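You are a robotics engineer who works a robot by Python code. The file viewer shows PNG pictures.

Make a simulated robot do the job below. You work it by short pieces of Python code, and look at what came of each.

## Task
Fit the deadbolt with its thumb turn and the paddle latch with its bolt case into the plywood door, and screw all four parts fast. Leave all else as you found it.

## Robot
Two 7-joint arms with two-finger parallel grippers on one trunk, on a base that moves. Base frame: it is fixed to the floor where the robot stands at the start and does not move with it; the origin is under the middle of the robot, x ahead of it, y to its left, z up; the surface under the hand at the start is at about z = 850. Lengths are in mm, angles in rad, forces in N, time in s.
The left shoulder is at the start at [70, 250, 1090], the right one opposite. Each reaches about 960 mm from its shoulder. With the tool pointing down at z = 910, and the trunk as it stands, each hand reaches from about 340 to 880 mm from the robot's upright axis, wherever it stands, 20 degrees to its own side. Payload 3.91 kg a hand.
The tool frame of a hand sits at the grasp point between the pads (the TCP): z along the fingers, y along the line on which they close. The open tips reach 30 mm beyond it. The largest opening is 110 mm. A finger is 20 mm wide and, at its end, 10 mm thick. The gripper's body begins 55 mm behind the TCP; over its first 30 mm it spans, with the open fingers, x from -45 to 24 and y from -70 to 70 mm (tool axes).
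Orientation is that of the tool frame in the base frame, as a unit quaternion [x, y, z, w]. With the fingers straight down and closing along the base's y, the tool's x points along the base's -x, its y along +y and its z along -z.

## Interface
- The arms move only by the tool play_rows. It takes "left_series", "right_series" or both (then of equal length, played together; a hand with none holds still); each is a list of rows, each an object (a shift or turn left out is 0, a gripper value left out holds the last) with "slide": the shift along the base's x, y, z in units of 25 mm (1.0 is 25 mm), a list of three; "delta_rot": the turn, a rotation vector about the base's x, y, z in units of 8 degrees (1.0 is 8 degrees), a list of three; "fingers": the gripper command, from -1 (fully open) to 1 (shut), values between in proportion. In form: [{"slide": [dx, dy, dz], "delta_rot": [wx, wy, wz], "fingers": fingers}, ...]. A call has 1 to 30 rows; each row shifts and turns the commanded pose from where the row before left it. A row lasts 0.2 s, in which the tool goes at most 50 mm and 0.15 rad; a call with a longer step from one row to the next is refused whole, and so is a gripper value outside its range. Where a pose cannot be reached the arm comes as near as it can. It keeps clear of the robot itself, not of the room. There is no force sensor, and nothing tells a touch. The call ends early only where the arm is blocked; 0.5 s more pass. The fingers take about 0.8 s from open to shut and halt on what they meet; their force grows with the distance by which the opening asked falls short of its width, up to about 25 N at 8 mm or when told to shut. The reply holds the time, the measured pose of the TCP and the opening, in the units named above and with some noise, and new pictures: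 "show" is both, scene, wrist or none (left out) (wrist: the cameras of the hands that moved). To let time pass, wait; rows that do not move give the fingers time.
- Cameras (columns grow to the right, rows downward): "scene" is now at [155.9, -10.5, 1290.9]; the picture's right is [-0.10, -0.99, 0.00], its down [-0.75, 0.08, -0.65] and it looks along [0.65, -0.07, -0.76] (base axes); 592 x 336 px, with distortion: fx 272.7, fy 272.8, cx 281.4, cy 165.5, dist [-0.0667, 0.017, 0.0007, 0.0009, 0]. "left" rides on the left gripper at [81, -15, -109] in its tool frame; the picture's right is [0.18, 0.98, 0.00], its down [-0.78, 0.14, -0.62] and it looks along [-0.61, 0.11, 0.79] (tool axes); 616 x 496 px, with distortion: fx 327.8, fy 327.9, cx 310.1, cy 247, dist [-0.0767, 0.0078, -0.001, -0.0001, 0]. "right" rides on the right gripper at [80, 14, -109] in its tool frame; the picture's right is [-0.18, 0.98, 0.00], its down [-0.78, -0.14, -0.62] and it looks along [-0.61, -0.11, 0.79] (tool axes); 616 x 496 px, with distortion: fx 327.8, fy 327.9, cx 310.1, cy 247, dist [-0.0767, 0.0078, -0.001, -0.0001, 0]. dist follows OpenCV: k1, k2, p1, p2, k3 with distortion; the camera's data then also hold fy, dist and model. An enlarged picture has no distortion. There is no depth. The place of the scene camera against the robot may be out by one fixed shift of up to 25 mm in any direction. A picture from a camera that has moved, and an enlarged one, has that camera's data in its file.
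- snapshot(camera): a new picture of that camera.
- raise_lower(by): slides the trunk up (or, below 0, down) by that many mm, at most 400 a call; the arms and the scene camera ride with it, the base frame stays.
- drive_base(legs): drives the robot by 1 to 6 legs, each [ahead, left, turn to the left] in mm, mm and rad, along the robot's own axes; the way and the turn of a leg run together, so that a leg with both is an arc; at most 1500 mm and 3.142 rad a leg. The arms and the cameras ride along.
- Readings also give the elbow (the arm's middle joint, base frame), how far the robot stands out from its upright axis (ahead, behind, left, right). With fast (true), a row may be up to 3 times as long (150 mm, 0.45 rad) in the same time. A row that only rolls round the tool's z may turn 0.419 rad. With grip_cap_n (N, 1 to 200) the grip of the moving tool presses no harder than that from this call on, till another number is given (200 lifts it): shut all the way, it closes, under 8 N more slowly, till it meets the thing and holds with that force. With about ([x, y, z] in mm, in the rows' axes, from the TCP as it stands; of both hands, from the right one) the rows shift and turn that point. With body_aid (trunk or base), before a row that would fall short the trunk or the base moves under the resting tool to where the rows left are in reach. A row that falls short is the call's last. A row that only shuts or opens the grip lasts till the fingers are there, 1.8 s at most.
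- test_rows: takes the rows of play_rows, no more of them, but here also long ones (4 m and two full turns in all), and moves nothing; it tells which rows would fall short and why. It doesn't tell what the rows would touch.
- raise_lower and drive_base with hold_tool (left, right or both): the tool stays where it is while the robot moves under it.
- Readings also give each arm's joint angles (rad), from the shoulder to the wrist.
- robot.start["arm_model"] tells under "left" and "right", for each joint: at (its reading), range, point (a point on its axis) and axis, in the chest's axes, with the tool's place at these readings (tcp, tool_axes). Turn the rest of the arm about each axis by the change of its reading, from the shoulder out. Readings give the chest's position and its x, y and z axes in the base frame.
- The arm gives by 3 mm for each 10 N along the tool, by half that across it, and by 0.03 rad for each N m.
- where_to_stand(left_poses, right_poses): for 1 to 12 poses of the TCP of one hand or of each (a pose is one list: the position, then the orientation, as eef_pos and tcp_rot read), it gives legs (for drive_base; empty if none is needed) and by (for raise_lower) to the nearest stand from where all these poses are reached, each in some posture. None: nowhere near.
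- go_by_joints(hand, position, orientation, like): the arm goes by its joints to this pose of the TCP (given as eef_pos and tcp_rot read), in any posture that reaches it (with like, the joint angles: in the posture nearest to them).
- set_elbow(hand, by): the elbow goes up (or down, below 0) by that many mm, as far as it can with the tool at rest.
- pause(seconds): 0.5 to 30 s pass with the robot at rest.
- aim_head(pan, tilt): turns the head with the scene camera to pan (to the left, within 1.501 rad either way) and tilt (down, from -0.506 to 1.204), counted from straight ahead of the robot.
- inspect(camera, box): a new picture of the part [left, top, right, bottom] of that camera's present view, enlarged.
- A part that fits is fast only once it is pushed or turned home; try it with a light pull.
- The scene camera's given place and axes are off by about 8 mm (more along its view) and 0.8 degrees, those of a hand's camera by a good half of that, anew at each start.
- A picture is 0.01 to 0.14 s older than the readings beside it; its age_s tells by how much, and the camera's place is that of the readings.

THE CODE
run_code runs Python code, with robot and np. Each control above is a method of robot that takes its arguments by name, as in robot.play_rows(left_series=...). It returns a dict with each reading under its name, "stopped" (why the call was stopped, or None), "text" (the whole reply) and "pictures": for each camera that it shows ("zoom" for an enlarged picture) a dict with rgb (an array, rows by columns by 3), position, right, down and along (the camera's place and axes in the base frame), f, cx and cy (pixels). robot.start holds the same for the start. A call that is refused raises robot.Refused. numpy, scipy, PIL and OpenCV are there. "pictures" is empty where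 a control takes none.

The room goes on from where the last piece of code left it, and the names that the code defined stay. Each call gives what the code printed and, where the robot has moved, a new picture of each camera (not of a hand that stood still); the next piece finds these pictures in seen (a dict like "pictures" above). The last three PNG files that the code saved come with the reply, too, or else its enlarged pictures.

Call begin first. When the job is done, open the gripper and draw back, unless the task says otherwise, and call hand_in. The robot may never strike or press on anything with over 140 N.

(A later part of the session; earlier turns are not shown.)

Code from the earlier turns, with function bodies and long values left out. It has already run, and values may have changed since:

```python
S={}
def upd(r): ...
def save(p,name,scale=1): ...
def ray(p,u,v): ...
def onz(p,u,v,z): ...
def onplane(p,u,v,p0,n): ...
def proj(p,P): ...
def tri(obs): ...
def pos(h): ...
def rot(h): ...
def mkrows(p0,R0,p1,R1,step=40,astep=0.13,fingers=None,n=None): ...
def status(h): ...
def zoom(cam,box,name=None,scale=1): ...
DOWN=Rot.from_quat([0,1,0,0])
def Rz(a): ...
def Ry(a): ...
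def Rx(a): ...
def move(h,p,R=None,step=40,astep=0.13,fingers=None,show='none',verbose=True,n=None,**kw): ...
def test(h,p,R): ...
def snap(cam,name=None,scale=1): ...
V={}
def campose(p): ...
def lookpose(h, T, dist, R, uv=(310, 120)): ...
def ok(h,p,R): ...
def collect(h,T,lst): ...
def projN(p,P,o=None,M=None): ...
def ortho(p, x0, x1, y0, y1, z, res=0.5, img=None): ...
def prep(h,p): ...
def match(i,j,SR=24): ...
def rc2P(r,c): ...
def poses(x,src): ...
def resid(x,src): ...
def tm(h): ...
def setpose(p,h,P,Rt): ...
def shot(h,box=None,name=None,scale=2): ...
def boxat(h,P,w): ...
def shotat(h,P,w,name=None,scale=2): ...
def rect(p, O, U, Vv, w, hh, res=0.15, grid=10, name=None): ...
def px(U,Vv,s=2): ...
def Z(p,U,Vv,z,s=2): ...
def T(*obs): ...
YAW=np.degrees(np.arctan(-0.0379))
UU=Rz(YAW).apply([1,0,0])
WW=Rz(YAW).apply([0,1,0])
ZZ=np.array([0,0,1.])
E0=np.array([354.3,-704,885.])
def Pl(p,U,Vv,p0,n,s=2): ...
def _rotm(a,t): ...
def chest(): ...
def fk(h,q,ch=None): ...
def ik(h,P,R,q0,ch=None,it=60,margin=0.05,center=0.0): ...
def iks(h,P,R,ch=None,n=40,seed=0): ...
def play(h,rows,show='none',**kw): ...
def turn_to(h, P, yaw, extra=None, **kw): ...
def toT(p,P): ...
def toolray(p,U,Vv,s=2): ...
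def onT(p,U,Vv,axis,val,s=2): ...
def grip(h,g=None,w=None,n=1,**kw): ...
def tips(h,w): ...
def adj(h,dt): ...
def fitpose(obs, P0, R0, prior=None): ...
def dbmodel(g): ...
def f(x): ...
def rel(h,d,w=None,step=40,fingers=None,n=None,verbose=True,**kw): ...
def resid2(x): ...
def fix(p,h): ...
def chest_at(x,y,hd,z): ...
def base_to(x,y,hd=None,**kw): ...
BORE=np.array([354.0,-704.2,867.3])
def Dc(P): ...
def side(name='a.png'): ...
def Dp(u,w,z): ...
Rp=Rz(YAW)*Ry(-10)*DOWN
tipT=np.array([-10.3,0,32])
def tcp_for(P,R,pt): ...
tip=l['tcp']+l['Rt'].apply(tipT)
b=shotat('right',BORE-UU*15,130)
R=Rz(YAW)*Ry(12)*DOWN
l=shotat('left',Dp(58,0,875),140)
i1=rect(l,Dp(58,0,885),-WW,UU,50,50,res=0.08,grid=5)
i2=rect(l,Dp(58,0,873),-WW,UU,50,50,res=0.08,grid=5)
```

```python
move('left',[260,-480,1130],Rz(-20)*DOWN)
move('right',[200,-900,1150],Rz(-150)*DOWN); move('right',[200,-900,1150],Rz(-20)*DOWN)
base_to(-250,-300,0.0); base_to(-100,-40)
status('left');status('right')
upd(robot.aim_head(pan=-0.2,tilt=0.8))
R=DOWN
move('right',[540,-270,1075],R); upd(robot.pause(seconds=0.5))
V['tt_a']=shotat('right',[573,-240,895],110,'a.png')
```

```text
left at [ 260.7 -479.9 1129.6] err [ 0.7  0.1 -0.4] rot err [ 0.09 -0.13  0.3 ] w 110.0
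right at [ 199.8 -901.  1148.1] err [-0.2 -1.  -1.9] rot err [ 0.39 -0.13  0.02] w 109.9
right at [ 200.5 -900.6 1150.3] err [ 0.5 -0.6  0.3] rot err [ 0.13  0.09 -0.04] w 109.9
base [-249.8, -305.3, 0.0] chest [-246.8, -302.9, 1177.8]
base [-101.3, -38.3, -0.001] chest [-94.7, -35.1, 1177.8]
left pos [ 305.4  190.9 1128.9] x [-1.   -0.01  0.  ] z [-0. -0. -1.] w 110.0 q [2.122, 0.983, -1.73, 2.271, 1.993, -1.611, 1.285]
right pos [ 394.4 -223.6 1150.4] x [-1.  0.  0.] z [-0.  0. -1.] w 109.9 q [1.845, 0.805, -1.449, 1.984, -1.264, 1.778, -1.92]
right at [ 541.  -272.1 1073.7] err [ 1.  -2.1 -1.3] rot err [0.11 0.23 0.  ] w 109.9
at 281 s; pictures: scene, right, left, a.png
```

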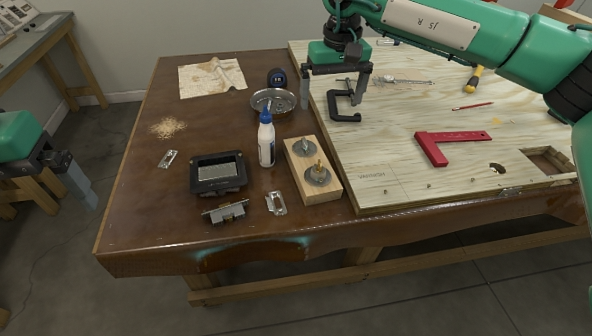

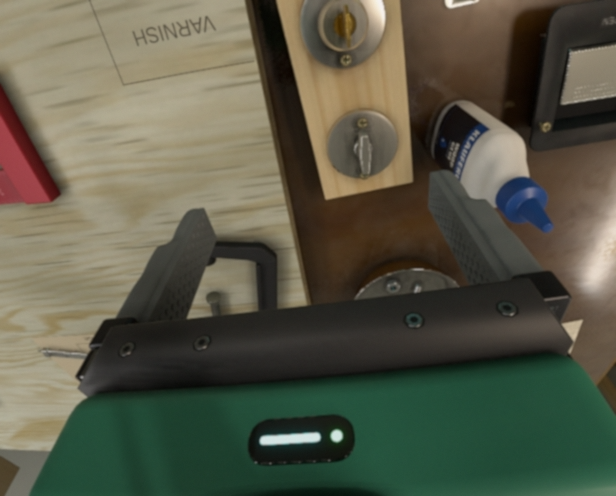

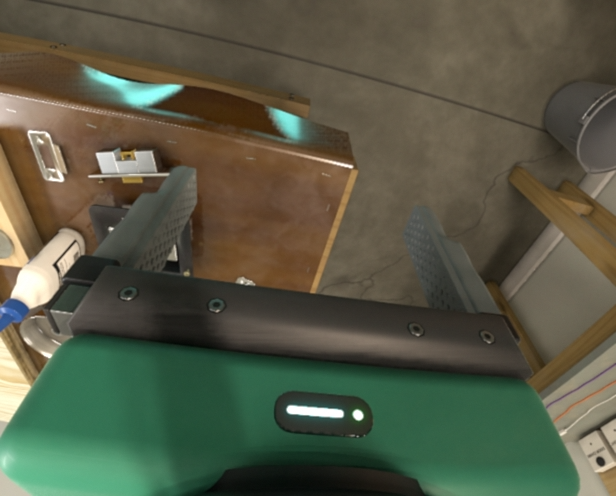

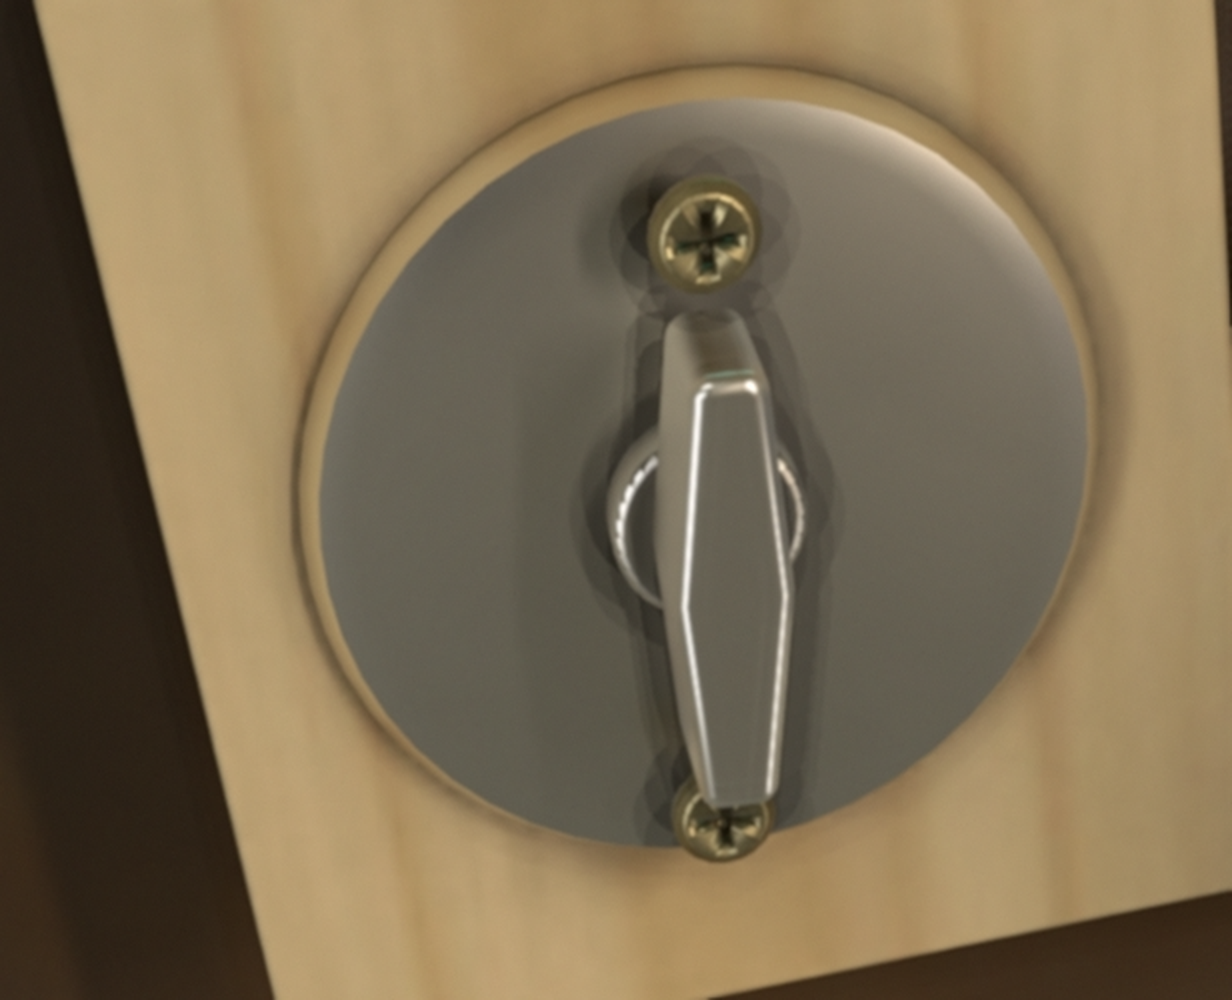

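```python
move('right',[620,-370,1020],Rx(12)*DOWN); upd(robot.pause(seconds=0.5))
V['tt_b']=shotat('right',[573,-240,895],130,'a.png')
```

```text
right at [ 617.3 -369.4 1020.3] err [-2.7  0.6  0.3] rot err [-0.18 -0.04  0.34] w 109.9
at 283 s; pictures: scene, right, a.png
```

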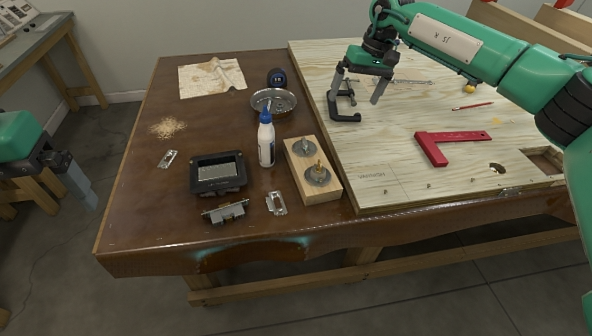

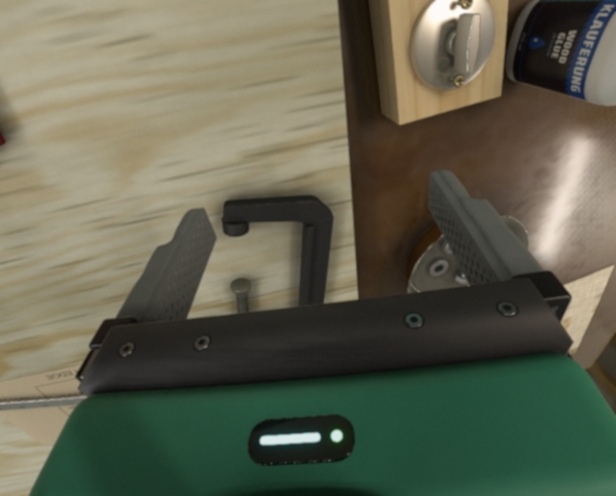

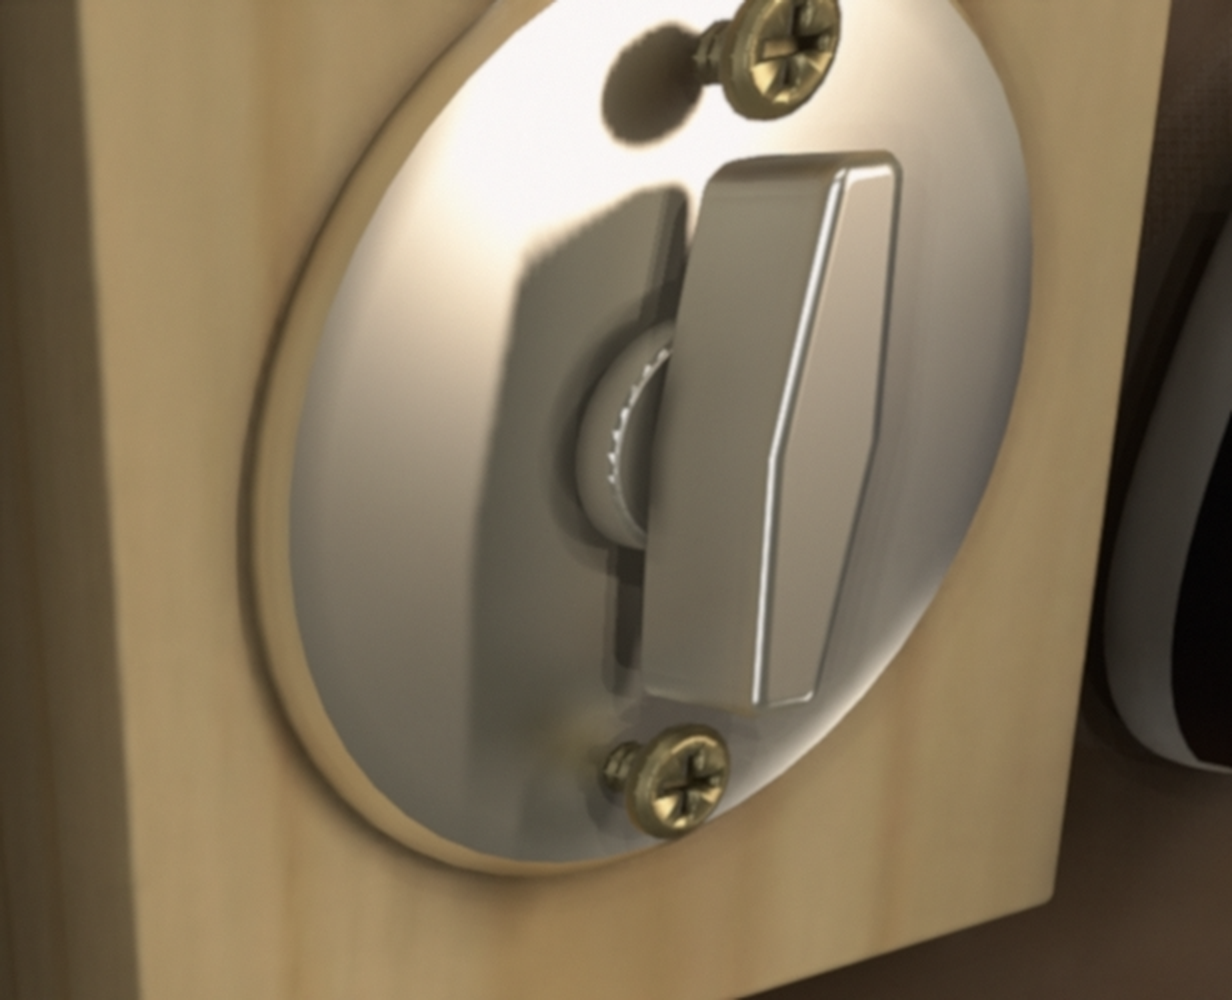

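```python
a,b=V['tt_a'],V['tt_b']; Q={}
for n,(ua,va,ub,vb) in dict(s_near=(706,242,790,45),s_far=(726,826,686,790),k_midR=(686,607,775,462),k_midL=(785,600,876,441),k_nearR=(702,390,841,175),k_nearL=(755,384,894,168),k_farR=(713,803,759,703),k_farL=(772,798,811,697)).items():
    X,e=T((a,ua,va),(b,ub,vb)); Q[n]=X; print(n,X,e)
print(tri([(seen['right'] and shot('right'),0,0),(a,0,0)]) if 0 else '')
zt=Q['k_midR'][2]
rect(a,(Q['k_midR']+Q['k_midL'])/2-[0,0,20],[0,-1,0],[1,0,0],80,80,res=0.1,grid=5,name='a.png')
rect(b,(Q['k_midR']+Q['k_midL'])/2-[0,0,20],[0,-1,0],[1,0,0],80,80,res=0.1,grid=5,name='b.png');
```

```text
s_near [ 549.4  -231.58  901.8 ] [0.65, 0.65]
s_far [ 598.3  -233.53  901.87] [0.65, 0.65]
k_midR [ 573.69 -236.27  912.8 ] [0.54, 0.54]
k_midL [ 573.85 -228.76  913.77] [0.72, 0.72]
k_nearR [ 556.77 -233.75  912.8 ] [0.56, 0.56]
k_nearL [ 557.02 -229.76  912.87] [0.52, 0.52]
k_farR [ 590.07 -235.56  913.55] [0.78, 0.78]
k_farL [ 590.7  -230.77  913.01] [0.81, 0.81]
at 283 s; pictures: a.png, b.png
```

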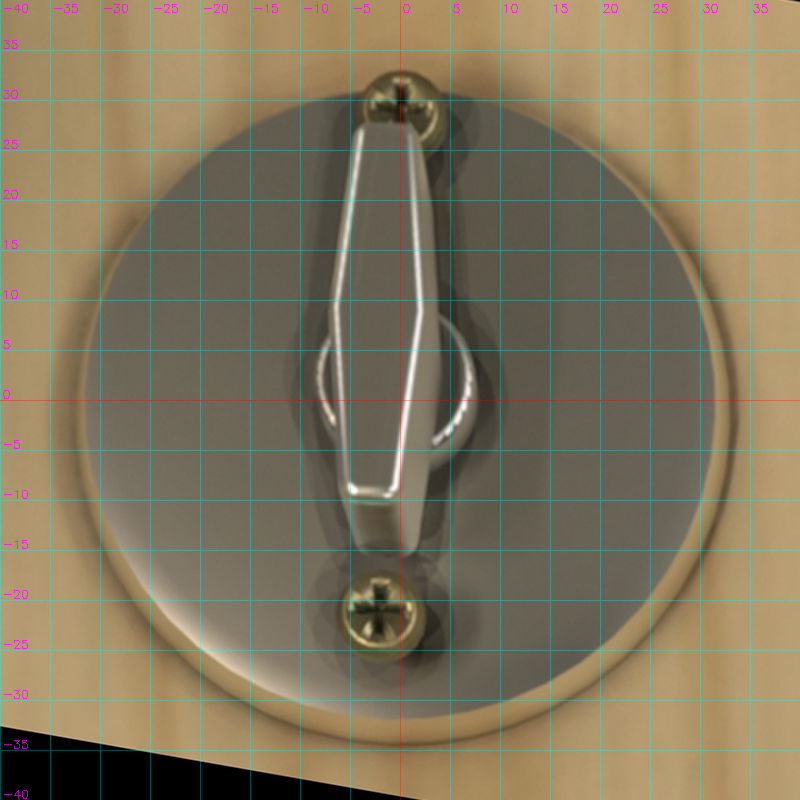

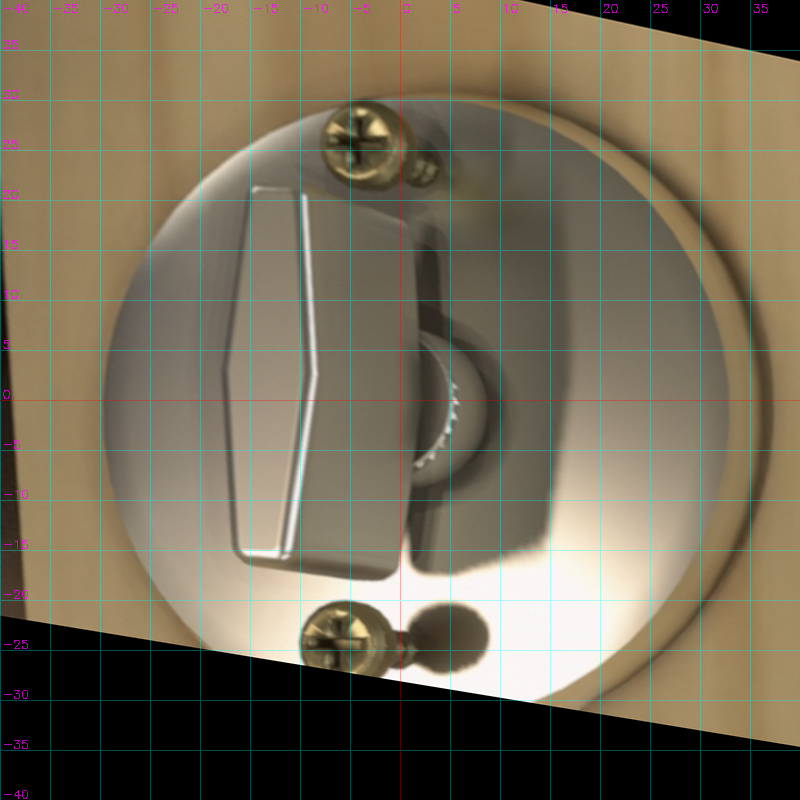

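```python
Rg=Rz(-2.3)*DOWN; Pk=np.array([573.8,-232.5,928])
grip('right',w=30,n=2)
move('right',Pk+[0,-20,110],Rg); move('right',Pk+[0,0,40],Rg,step=20); upd(robot.pause(seconds=0.5))
c=V['tt_c']=shotat('right',[573,-232,900],200,'a.png')
save(zoom('scene',[230,70,370,200]),'b.png',2); print(S['right_elbow'])
```

```text
right width 29.8
right at [ 571.6 -253.3 1038.7] err [-2.2 -0.8  0.7] rot err [ 0.11 -0.    0.35] w 29.8
right at [ 574.7 -232.   968.4] err [0.9 0.5 0.4] rot err [ 0.12  0.23 -0.22] w 29.8
[309.1, -495.8, 1170.8]
at 287 s; pictures: scene, right, a.png, b.png
```

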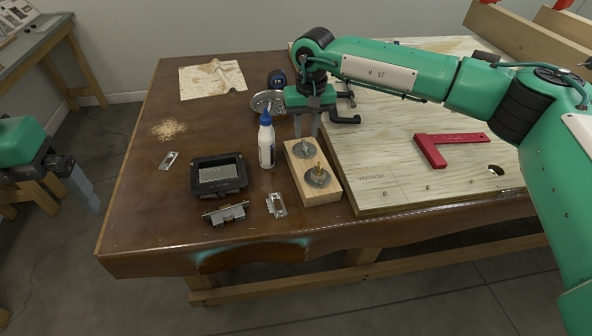

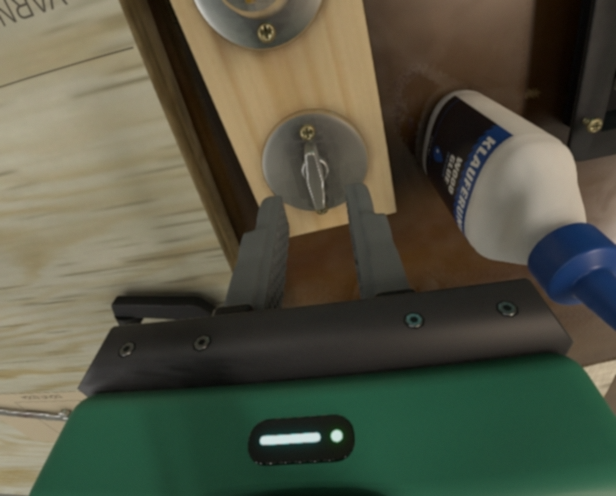

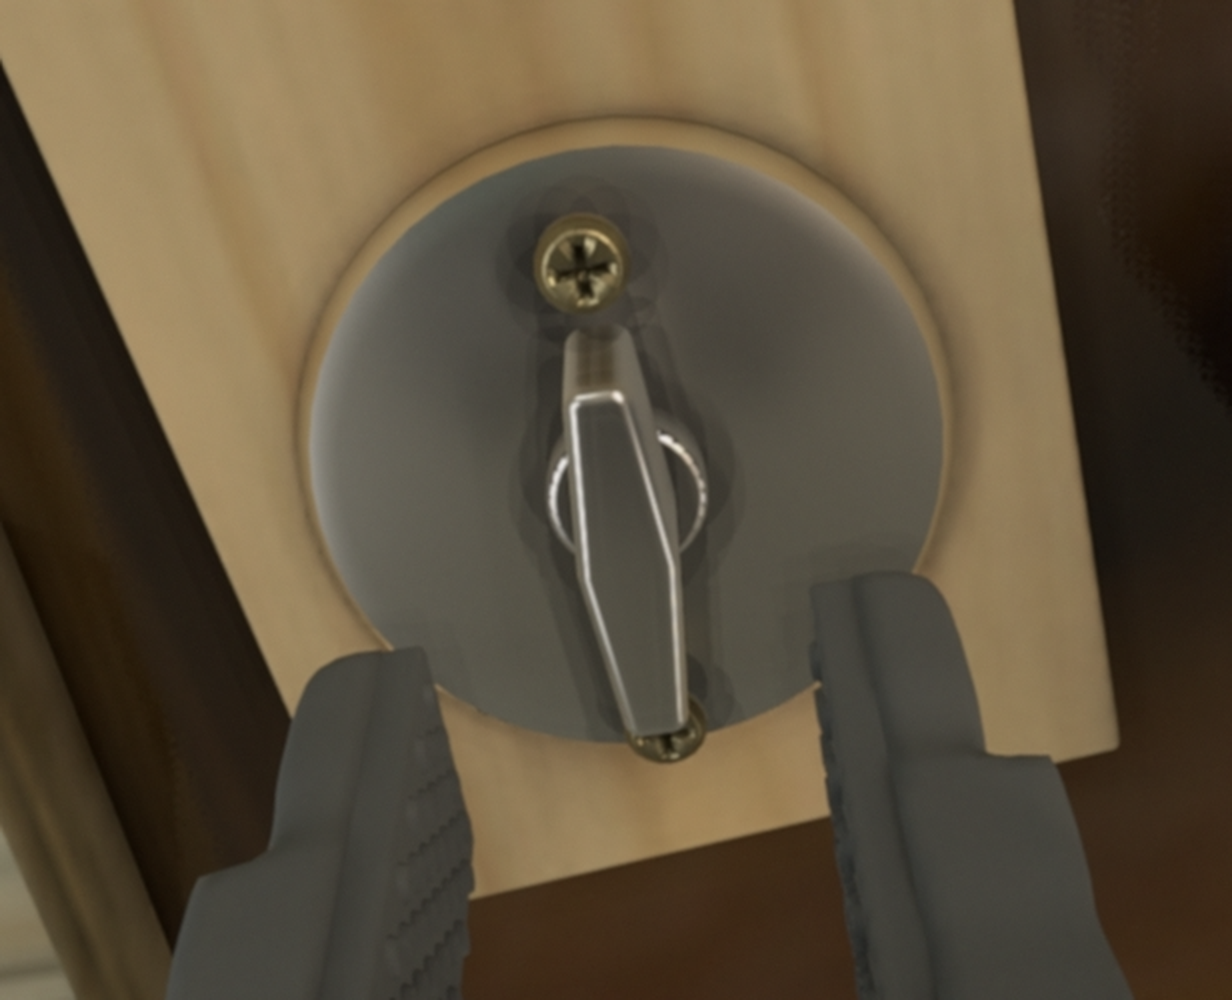

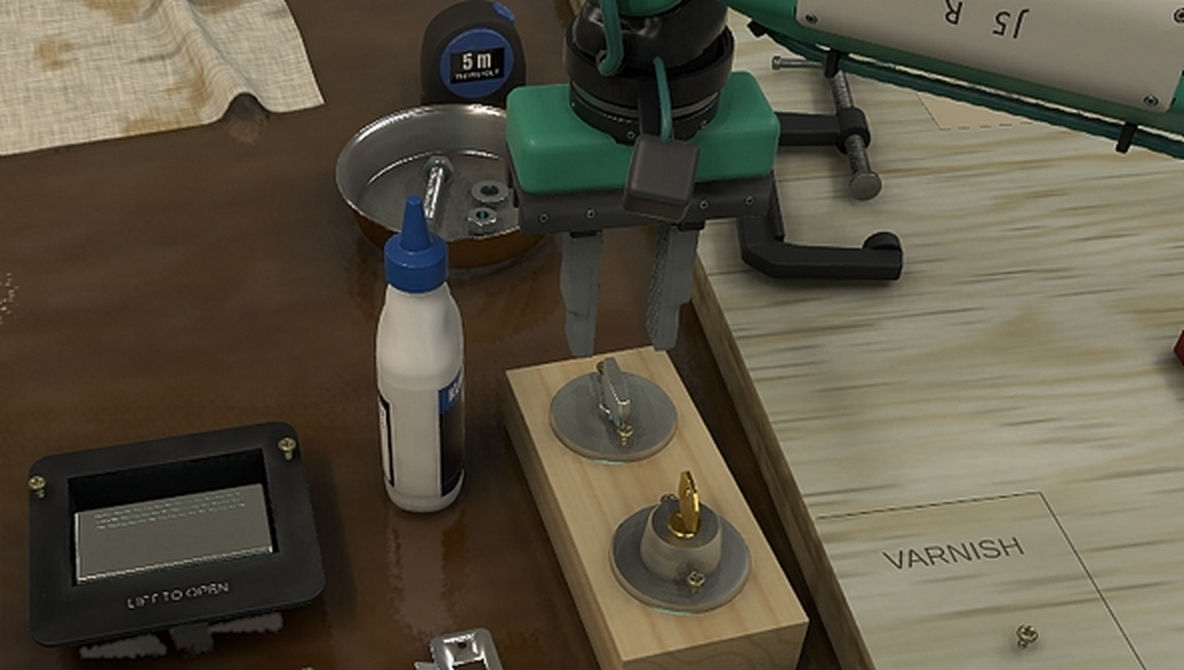

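```python
k=(Z(c,583,574,913)+Z(c,673,565,913))/2; d=Z(c,660,731,913)-Z(c,598,397,913); print(k,np.degrees(np.arctan2(d[1],d[0])), T((c,583,574),(b,775,462)))
rel('right',np.array([k[0],k[1],930.5])-c['tcp'],step=10); grip('right',w=14,n=1); grip('right',1,n=3,grip_cap_n=30)
V['tt_d']=shotat('right',[573,-232,900],200)
rel('right',[0,0,12],step=3); upd(robot.pause(seconds=0.5))
V['tt_e']=shotat('right',[573,-232,900],200,'a.png')
save(zoom('scene',[260,110,360,167]),'b.png',2)
```

```text
[ 572.67 -231.84  913.  ] -2.367209254001151 (array([ 573.16, -236.01,  911.66]), [0.27, 0.27])
right at [ 572.7 -231.9  930.7] w 29.8
right width 13.7
right width 8.5
right at [ 572.9 -231.9  942.4] w 8.5
at 291 s; pictures: scene, right, a.png, b.png
```

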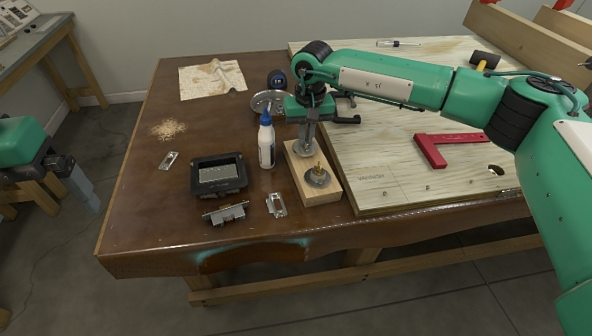

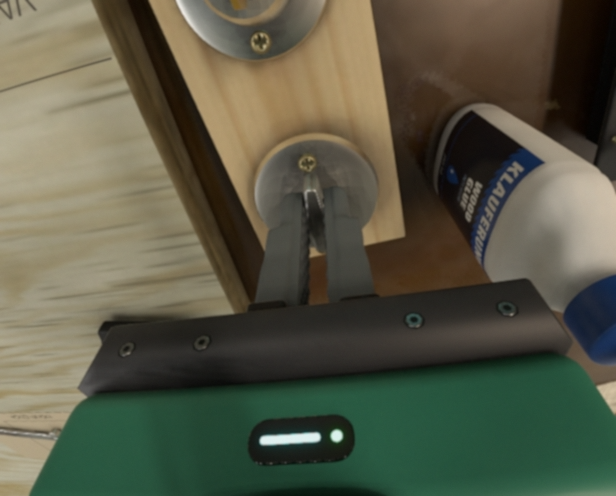

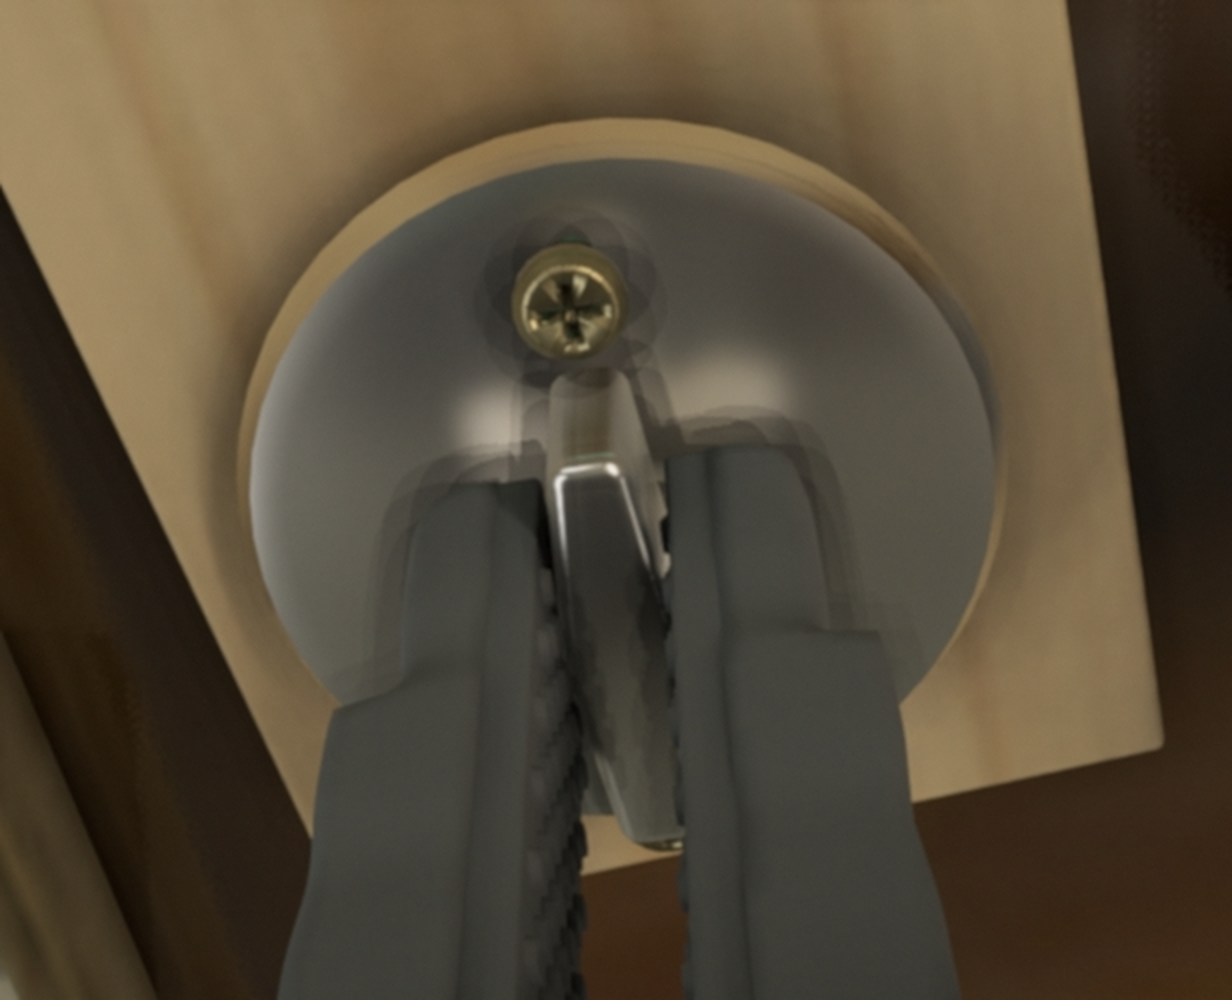

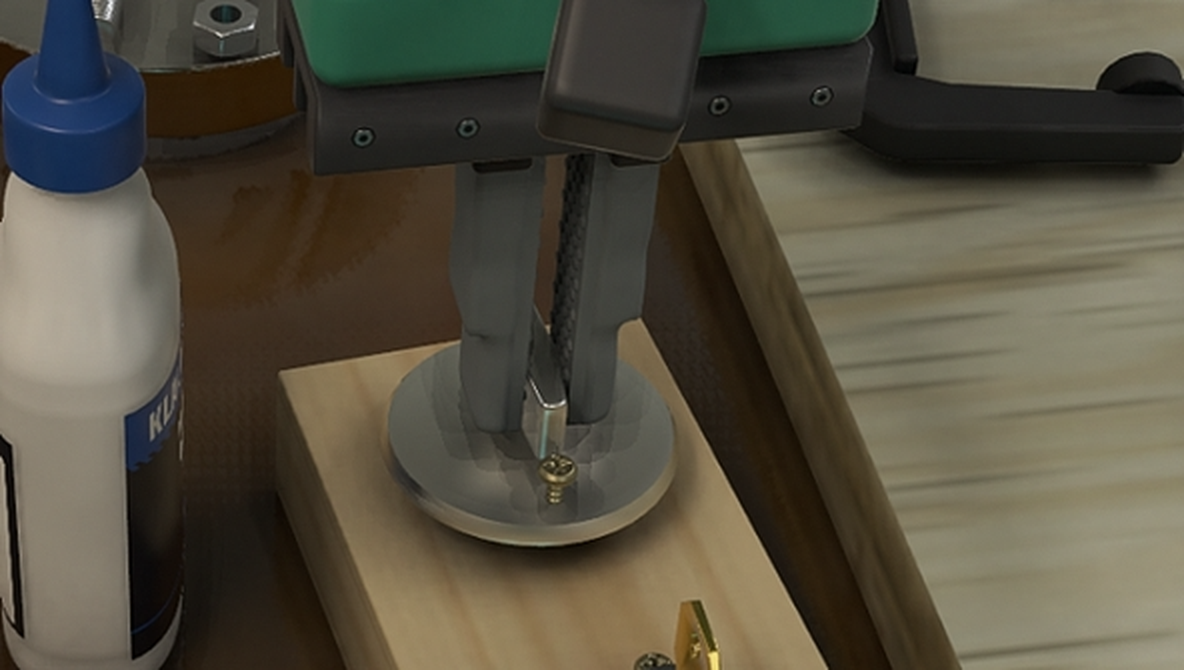

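```python
rel('right',[0,0,45],step=6); rel('right',[0,-30,120]); 
move('right',[420,-230,1150],DOWN)
TT=pos('right')+[0,0,-50]
Rl=Rz(-70)*Ry(-60)*DOWN; Pl_=lookpose('left',TT,240,Rl,uv=(310,130)); print(Pl_,ok('left',Pl_,Rl))
q,o=ik('left',Pl_,Rl,S['left_joint angles']); print(o,q,fk('left',q)[2][3:6])
```

```text
right at [ 573.1 -233.3  987.8] w 8.5
right at [ 572.3 -262.7 1106.9] w 8.5
right at [ 420.9 -229.5 1151.4] err [0.9 0.5 1.4] rot err [-0.11 -0.23 -0.23] w 8.5
[ 388.21 -135.38 1166.19] (True, 'every row is in reach')
True [ 1.8   0.5  -1.58  2.1   1.23 -0.62  0.67] [[ 319.42  389.61 1262.08]
 [ 336.7   270.72 1264.79]
 [ 331.94   19.26 1261.18]]
at 296 s; pictures: scene, right
```

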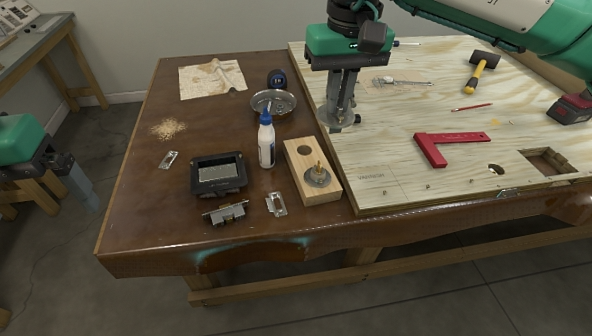

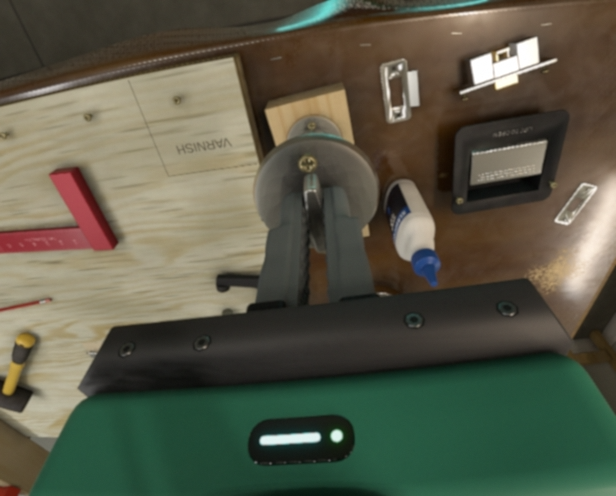

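```python
Rl=Rz(-70)*Ry(-78)*DOWN; Pl_=lookpose('left',TT,300,Rl,uv=(310,130)); print(Pl_,ok('left',Pl_,Rl))
move('left',[330,60,1150],Rz(-70)*Ry(-30)*DOWN); move('left',Pl_,Rl); upd(robot.pause(seconds=0.5))
V['tt_f']=shotat('left',TT,110); V['tt_f_r']=shot('right')
move('right',pos('right'),Rz(-70)*DOWN); upd(robot.pause(seconds=0.5))
V['tt_g']=shotat('left',TT,110); V['tt_g_r']=shot('right')
save(V['tt_f'],'a.png',2);save(V['tt_g'],'b.png',2)
```

```text
[ 359.49  -66.33 1125.8 ] (True, 'every row is in reach')
left at [ 329.8   60.6 1150.1] err [-0.2  0.6  0.1] rot err [-0.24  0.06  0.21] w 110.0
left at [ 359.7  -66.2 1126.2] err [0.21 0.13 0.4 ] rot err [-0.08 -0.14 -0.08] w 110.0
right at [ 420.  -230.8 1150.8] err [-0.1  0.3 -0.3] rot err [-0.32 -0.06  0.36] w 8.5
at 304 s; pictures: scene, right, left, a.png, b.png
```

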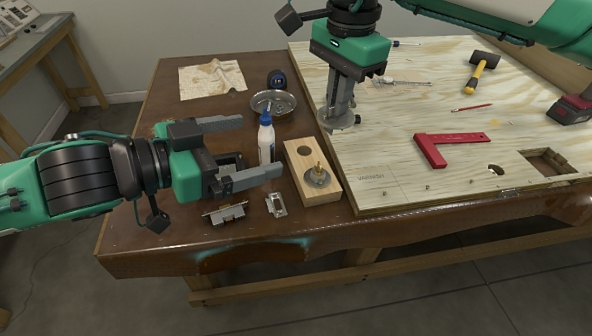

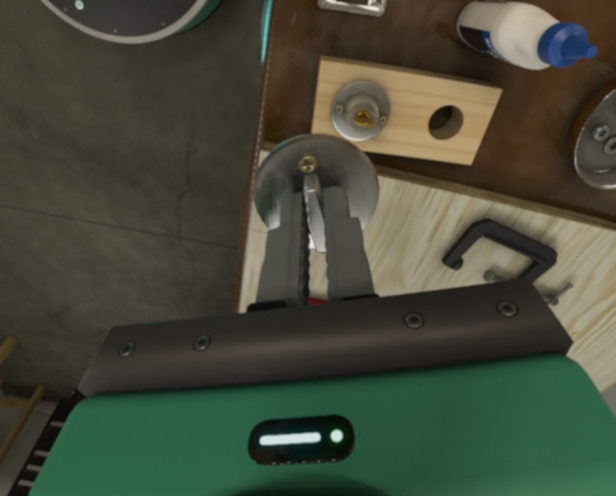

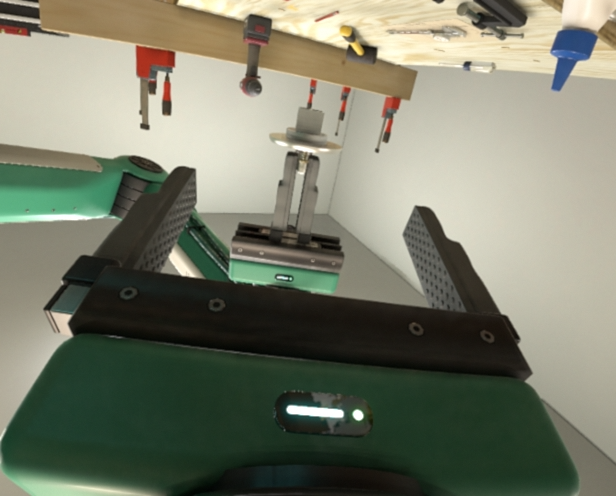

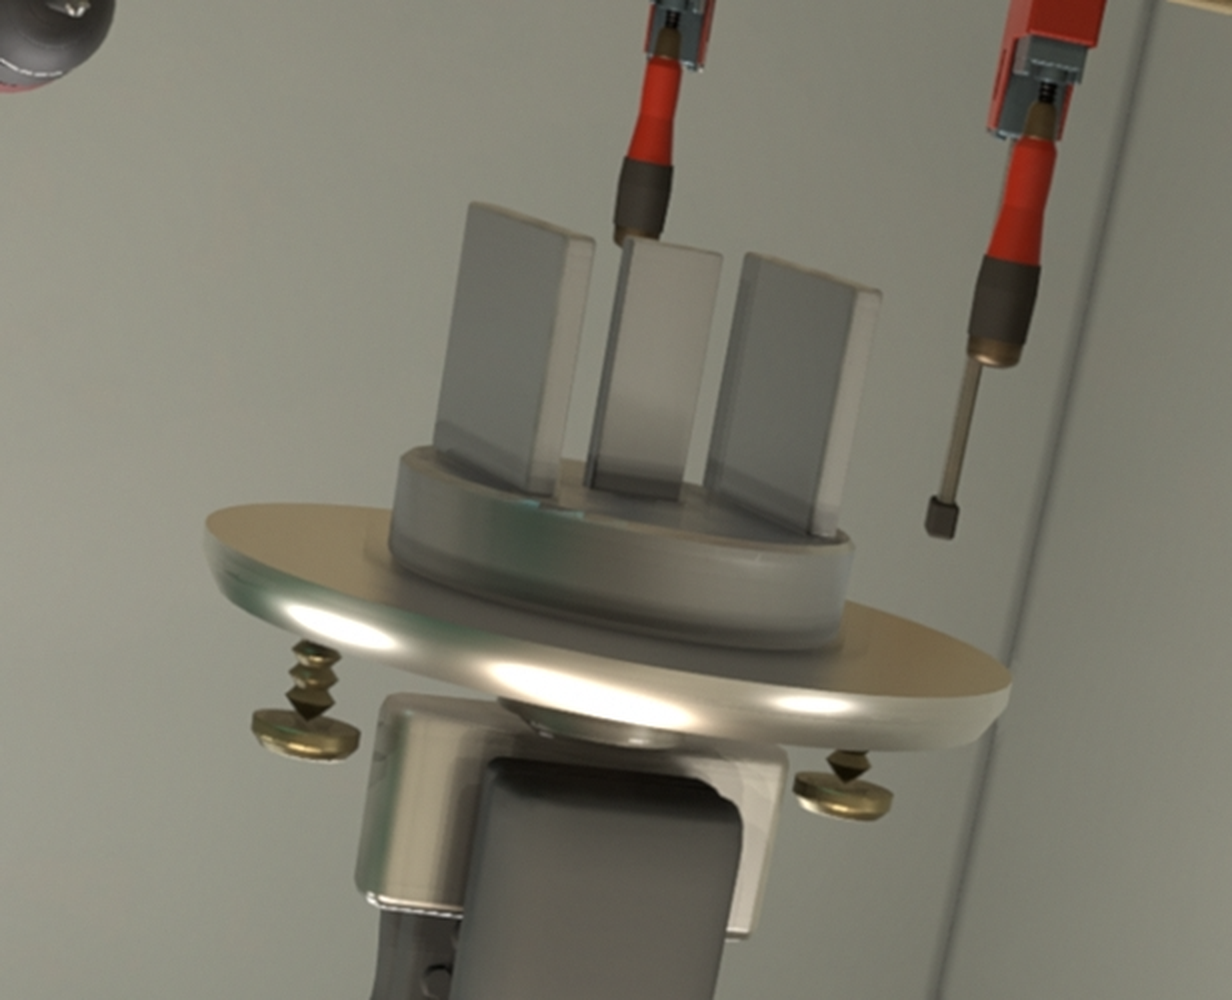

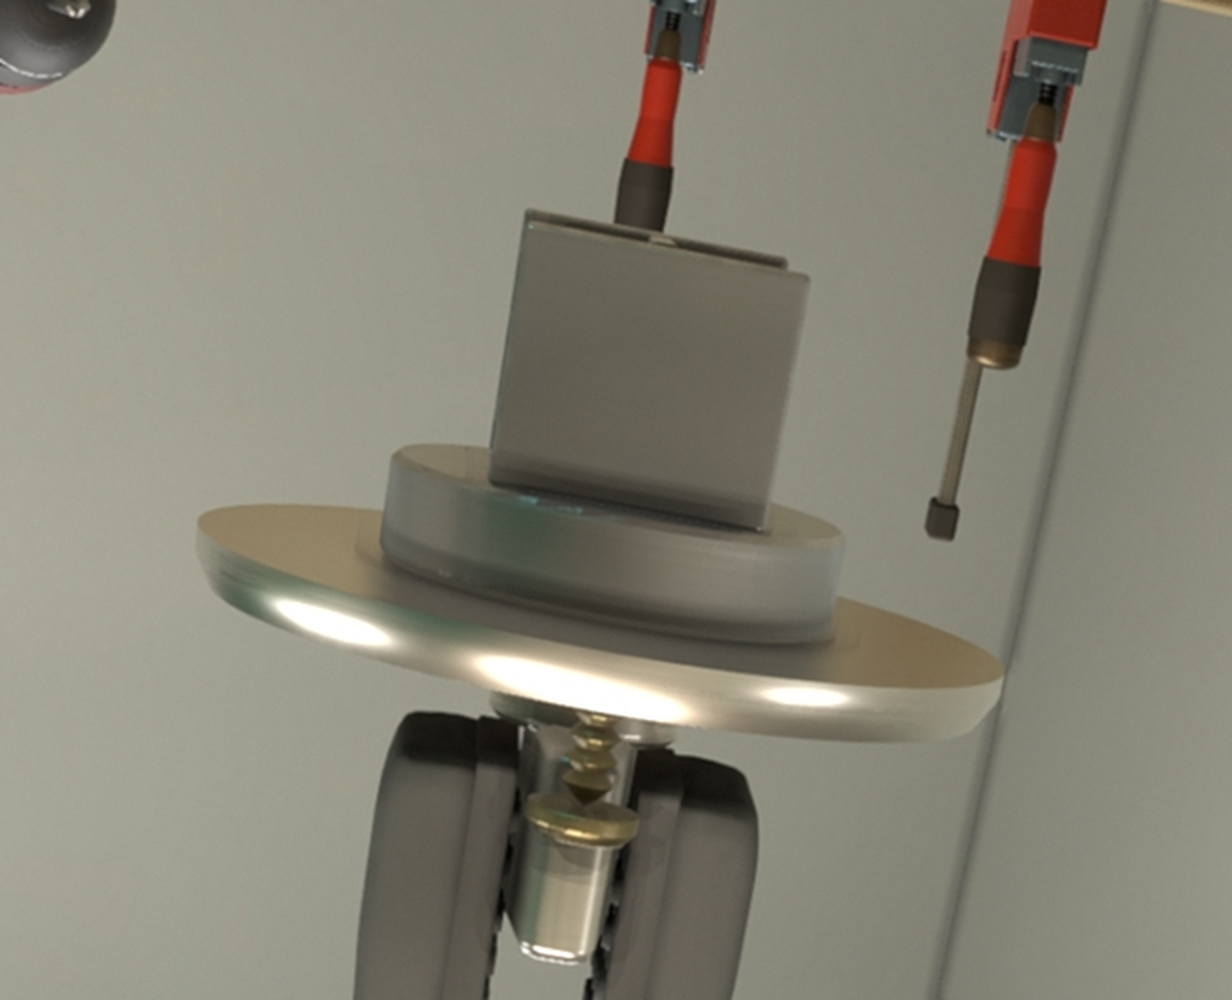

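```python
def inT(p,ph):
    # picture p expressed in the tool frame of the hand whose picture is ph
    q=dict(p); Ri=ph['Rt'].inv(); q['position']=Ri.apply(p['position']-ph['tcp'])
    for k in ('right','down','along'): q[k]=Ri.apply(p[k])
    return q
f_,g_=inT(V['tt_f'],V['tt_f_r']),inT(V['tt_g'],V['tt_g_r'])
print(f_['position'],g_['position'])
i1=rect(f_,[0,0,45],np.cross(f_['position']*[1,1,0]/np.linalg.norm(f_['position'][:2]),[0,0,1]),[0,0,-1],76,60,res=0.11,grid=5)
i2=rect(g_,[0,0,45],[0,-1,0],[0,0,-1],76,60,res=0.11,grid=5)
save(np.hstack([i1,i2]),'a.png')
for n,(ua,va,ub,vb) in dict(c1=(593,240,808,277),c2=(471,201,527,222),c3=(881,291,787,259),c4=(746,252,526,209),root=(555,496,767,529),scr=(304,745,582,835)).items(): print(n,*T((f_,ua,va),(g_,ub,vb)))
```

```text
[119.34 280.24  84.03] [304.32 -13.2   82.71]
c1 [10.09 10.8  69.48] [0.11, 0.11]
c2 [ 12.1  -10.79  69.59] [0.15, 0.15]
c3 [-14.19  10.82  69.46] [0.08, 0.08]
c4 [-12.13 -10.82  69.46] [0.14, 0.14]
root [ 9.93 11.21 51.13] [0.05, 0.05]
scr [23.37  0.31 28.17] [0.05, 0.05]
at 304 s; pictures: a.png
```

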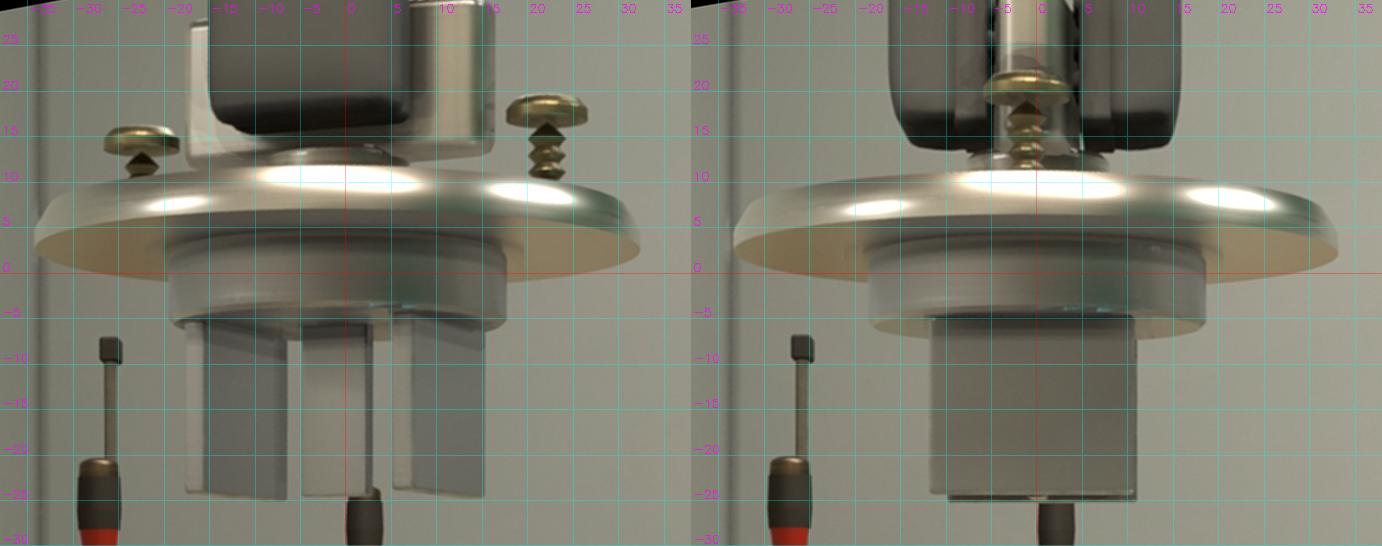

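```python
move('left',[330,60,1150],Rz(-70)*Ry(-30)*DOWN)
base_to(-120,-400)
HUB=Dp(59.6,-2.2,873.5); Rtt=Rz(YAW-90)*DOWN
move('right',HUB+[0,-45,130],Rtt); upd(robot.pause(seconds=0.5))
V['hub_r']=shotat('right',HUB,130,'a.png'); print(S['right_elbow'],S['right_joint angles'])
upd(robot.aim_head(pan=-0.5,tilt=0.8))
```

```text
left at [ 328.6   59.8 1149.9] err [-1.4 -0.2 -0.1] rot err [ 0.06 -0.05 -0.09] w 110.0
base [-122.0, -402.3, -0.0] chest [-116.4, -396.5, 1180.9]
right at [ 413.5 -754.4 1002.1] err [-0.27 -0.94 -1.4 ] rot err [0.24 0.08 0.23] w 8.5
[134.0, -1003.5, 1194.1] [1.649, 1.136, -1.634, 1.925, -1.536, 1.562, -0.752]
at 313 s; pictures: scene, right, left, a.png
```

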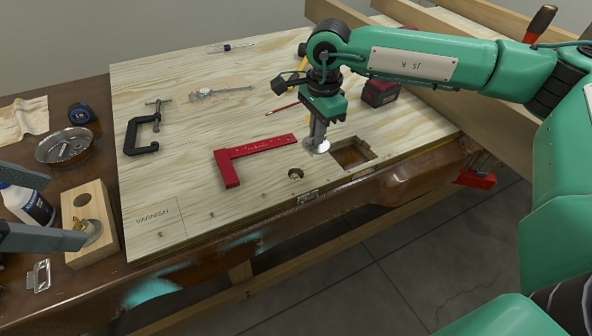

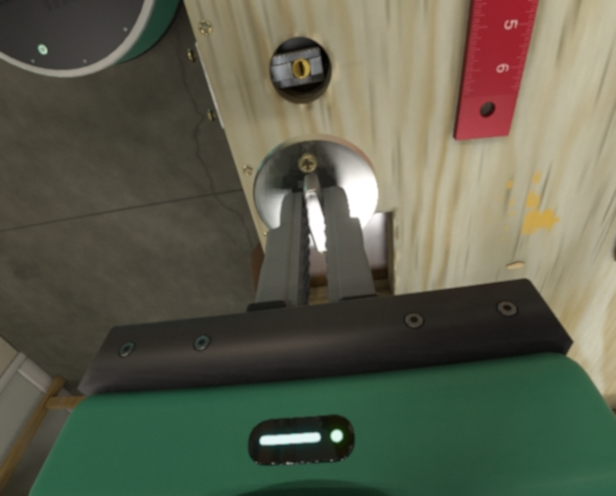

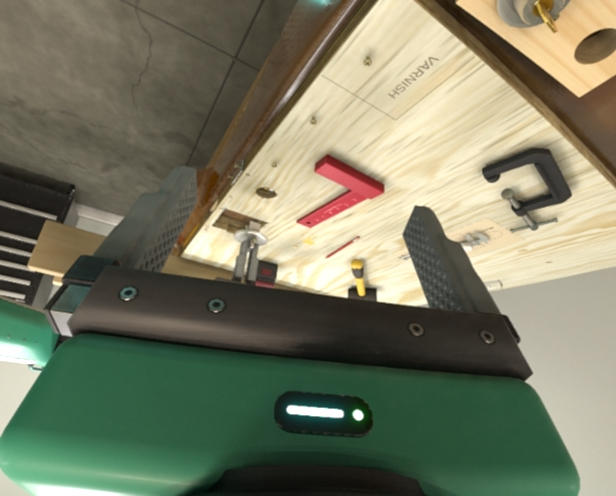

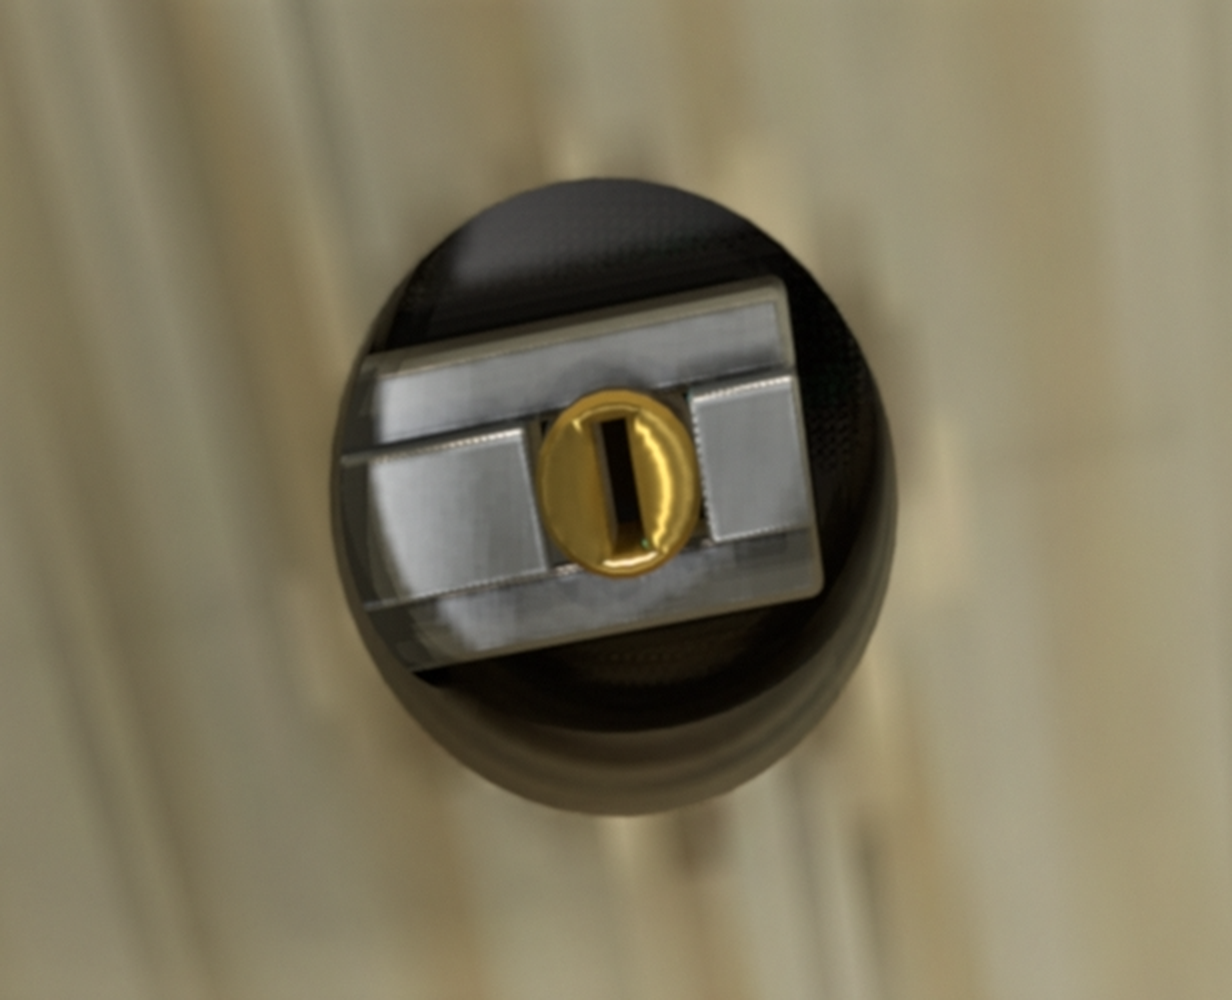

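```python
p=V['hub_r']; hub=Z(p,619,483,873.5); bo=(Z(p,605,178,884.5)+Z(p,625,815,884.5)+Z(p,332,490,884.5)+Z(p,897,505,884.5))/4
d=Z(p,783,276,870)-Z(p,366,352,870); print(Dc(hub),Dc(bo),np.degrees(np.arctan2(d[1],d[0])),Dc(p['tcp']),(p['Rt']*Rtt.inv()).as_rotvec(degrees=True))
tgt=np.array([hub[0],hub[1],962])-Rtt.apply([-1,0,0])
rel('right',tgt-p['tcp'],Rtt*p['Rt'].inv(),step=15)
for yaw,pit in((-45,-45),(-30,-45),(-60,-45)):
    Rl=Rz(yaw)*Ry(pit)*DOWN; Pl_=lookpose('left',hub+[0,0,15],320,Rl,uv=(310,130)); print(yaw,Pl_,ok('left',Pl_,Rl))
```

```text
[ 59.88  -0.56 873.5 ] [ 59.97  -0.34 884.5 ] -3.107852194323447 [  60.93  -49.12 1002.85] [0.25 0.06 0.25]
right at [ 414.3 -706.2  962.4] w 8.5
-45 [ 305.38 -602.38 1012.93] (True, 'every row is in reach')
-30 [ 282.05 -634.08 1012.93] (True, 'every row is in reach')
-60 [ 336.12 -577.8  1012.93] (True, 'every row is in reach')
at 314 s; pictures: scene, right
```

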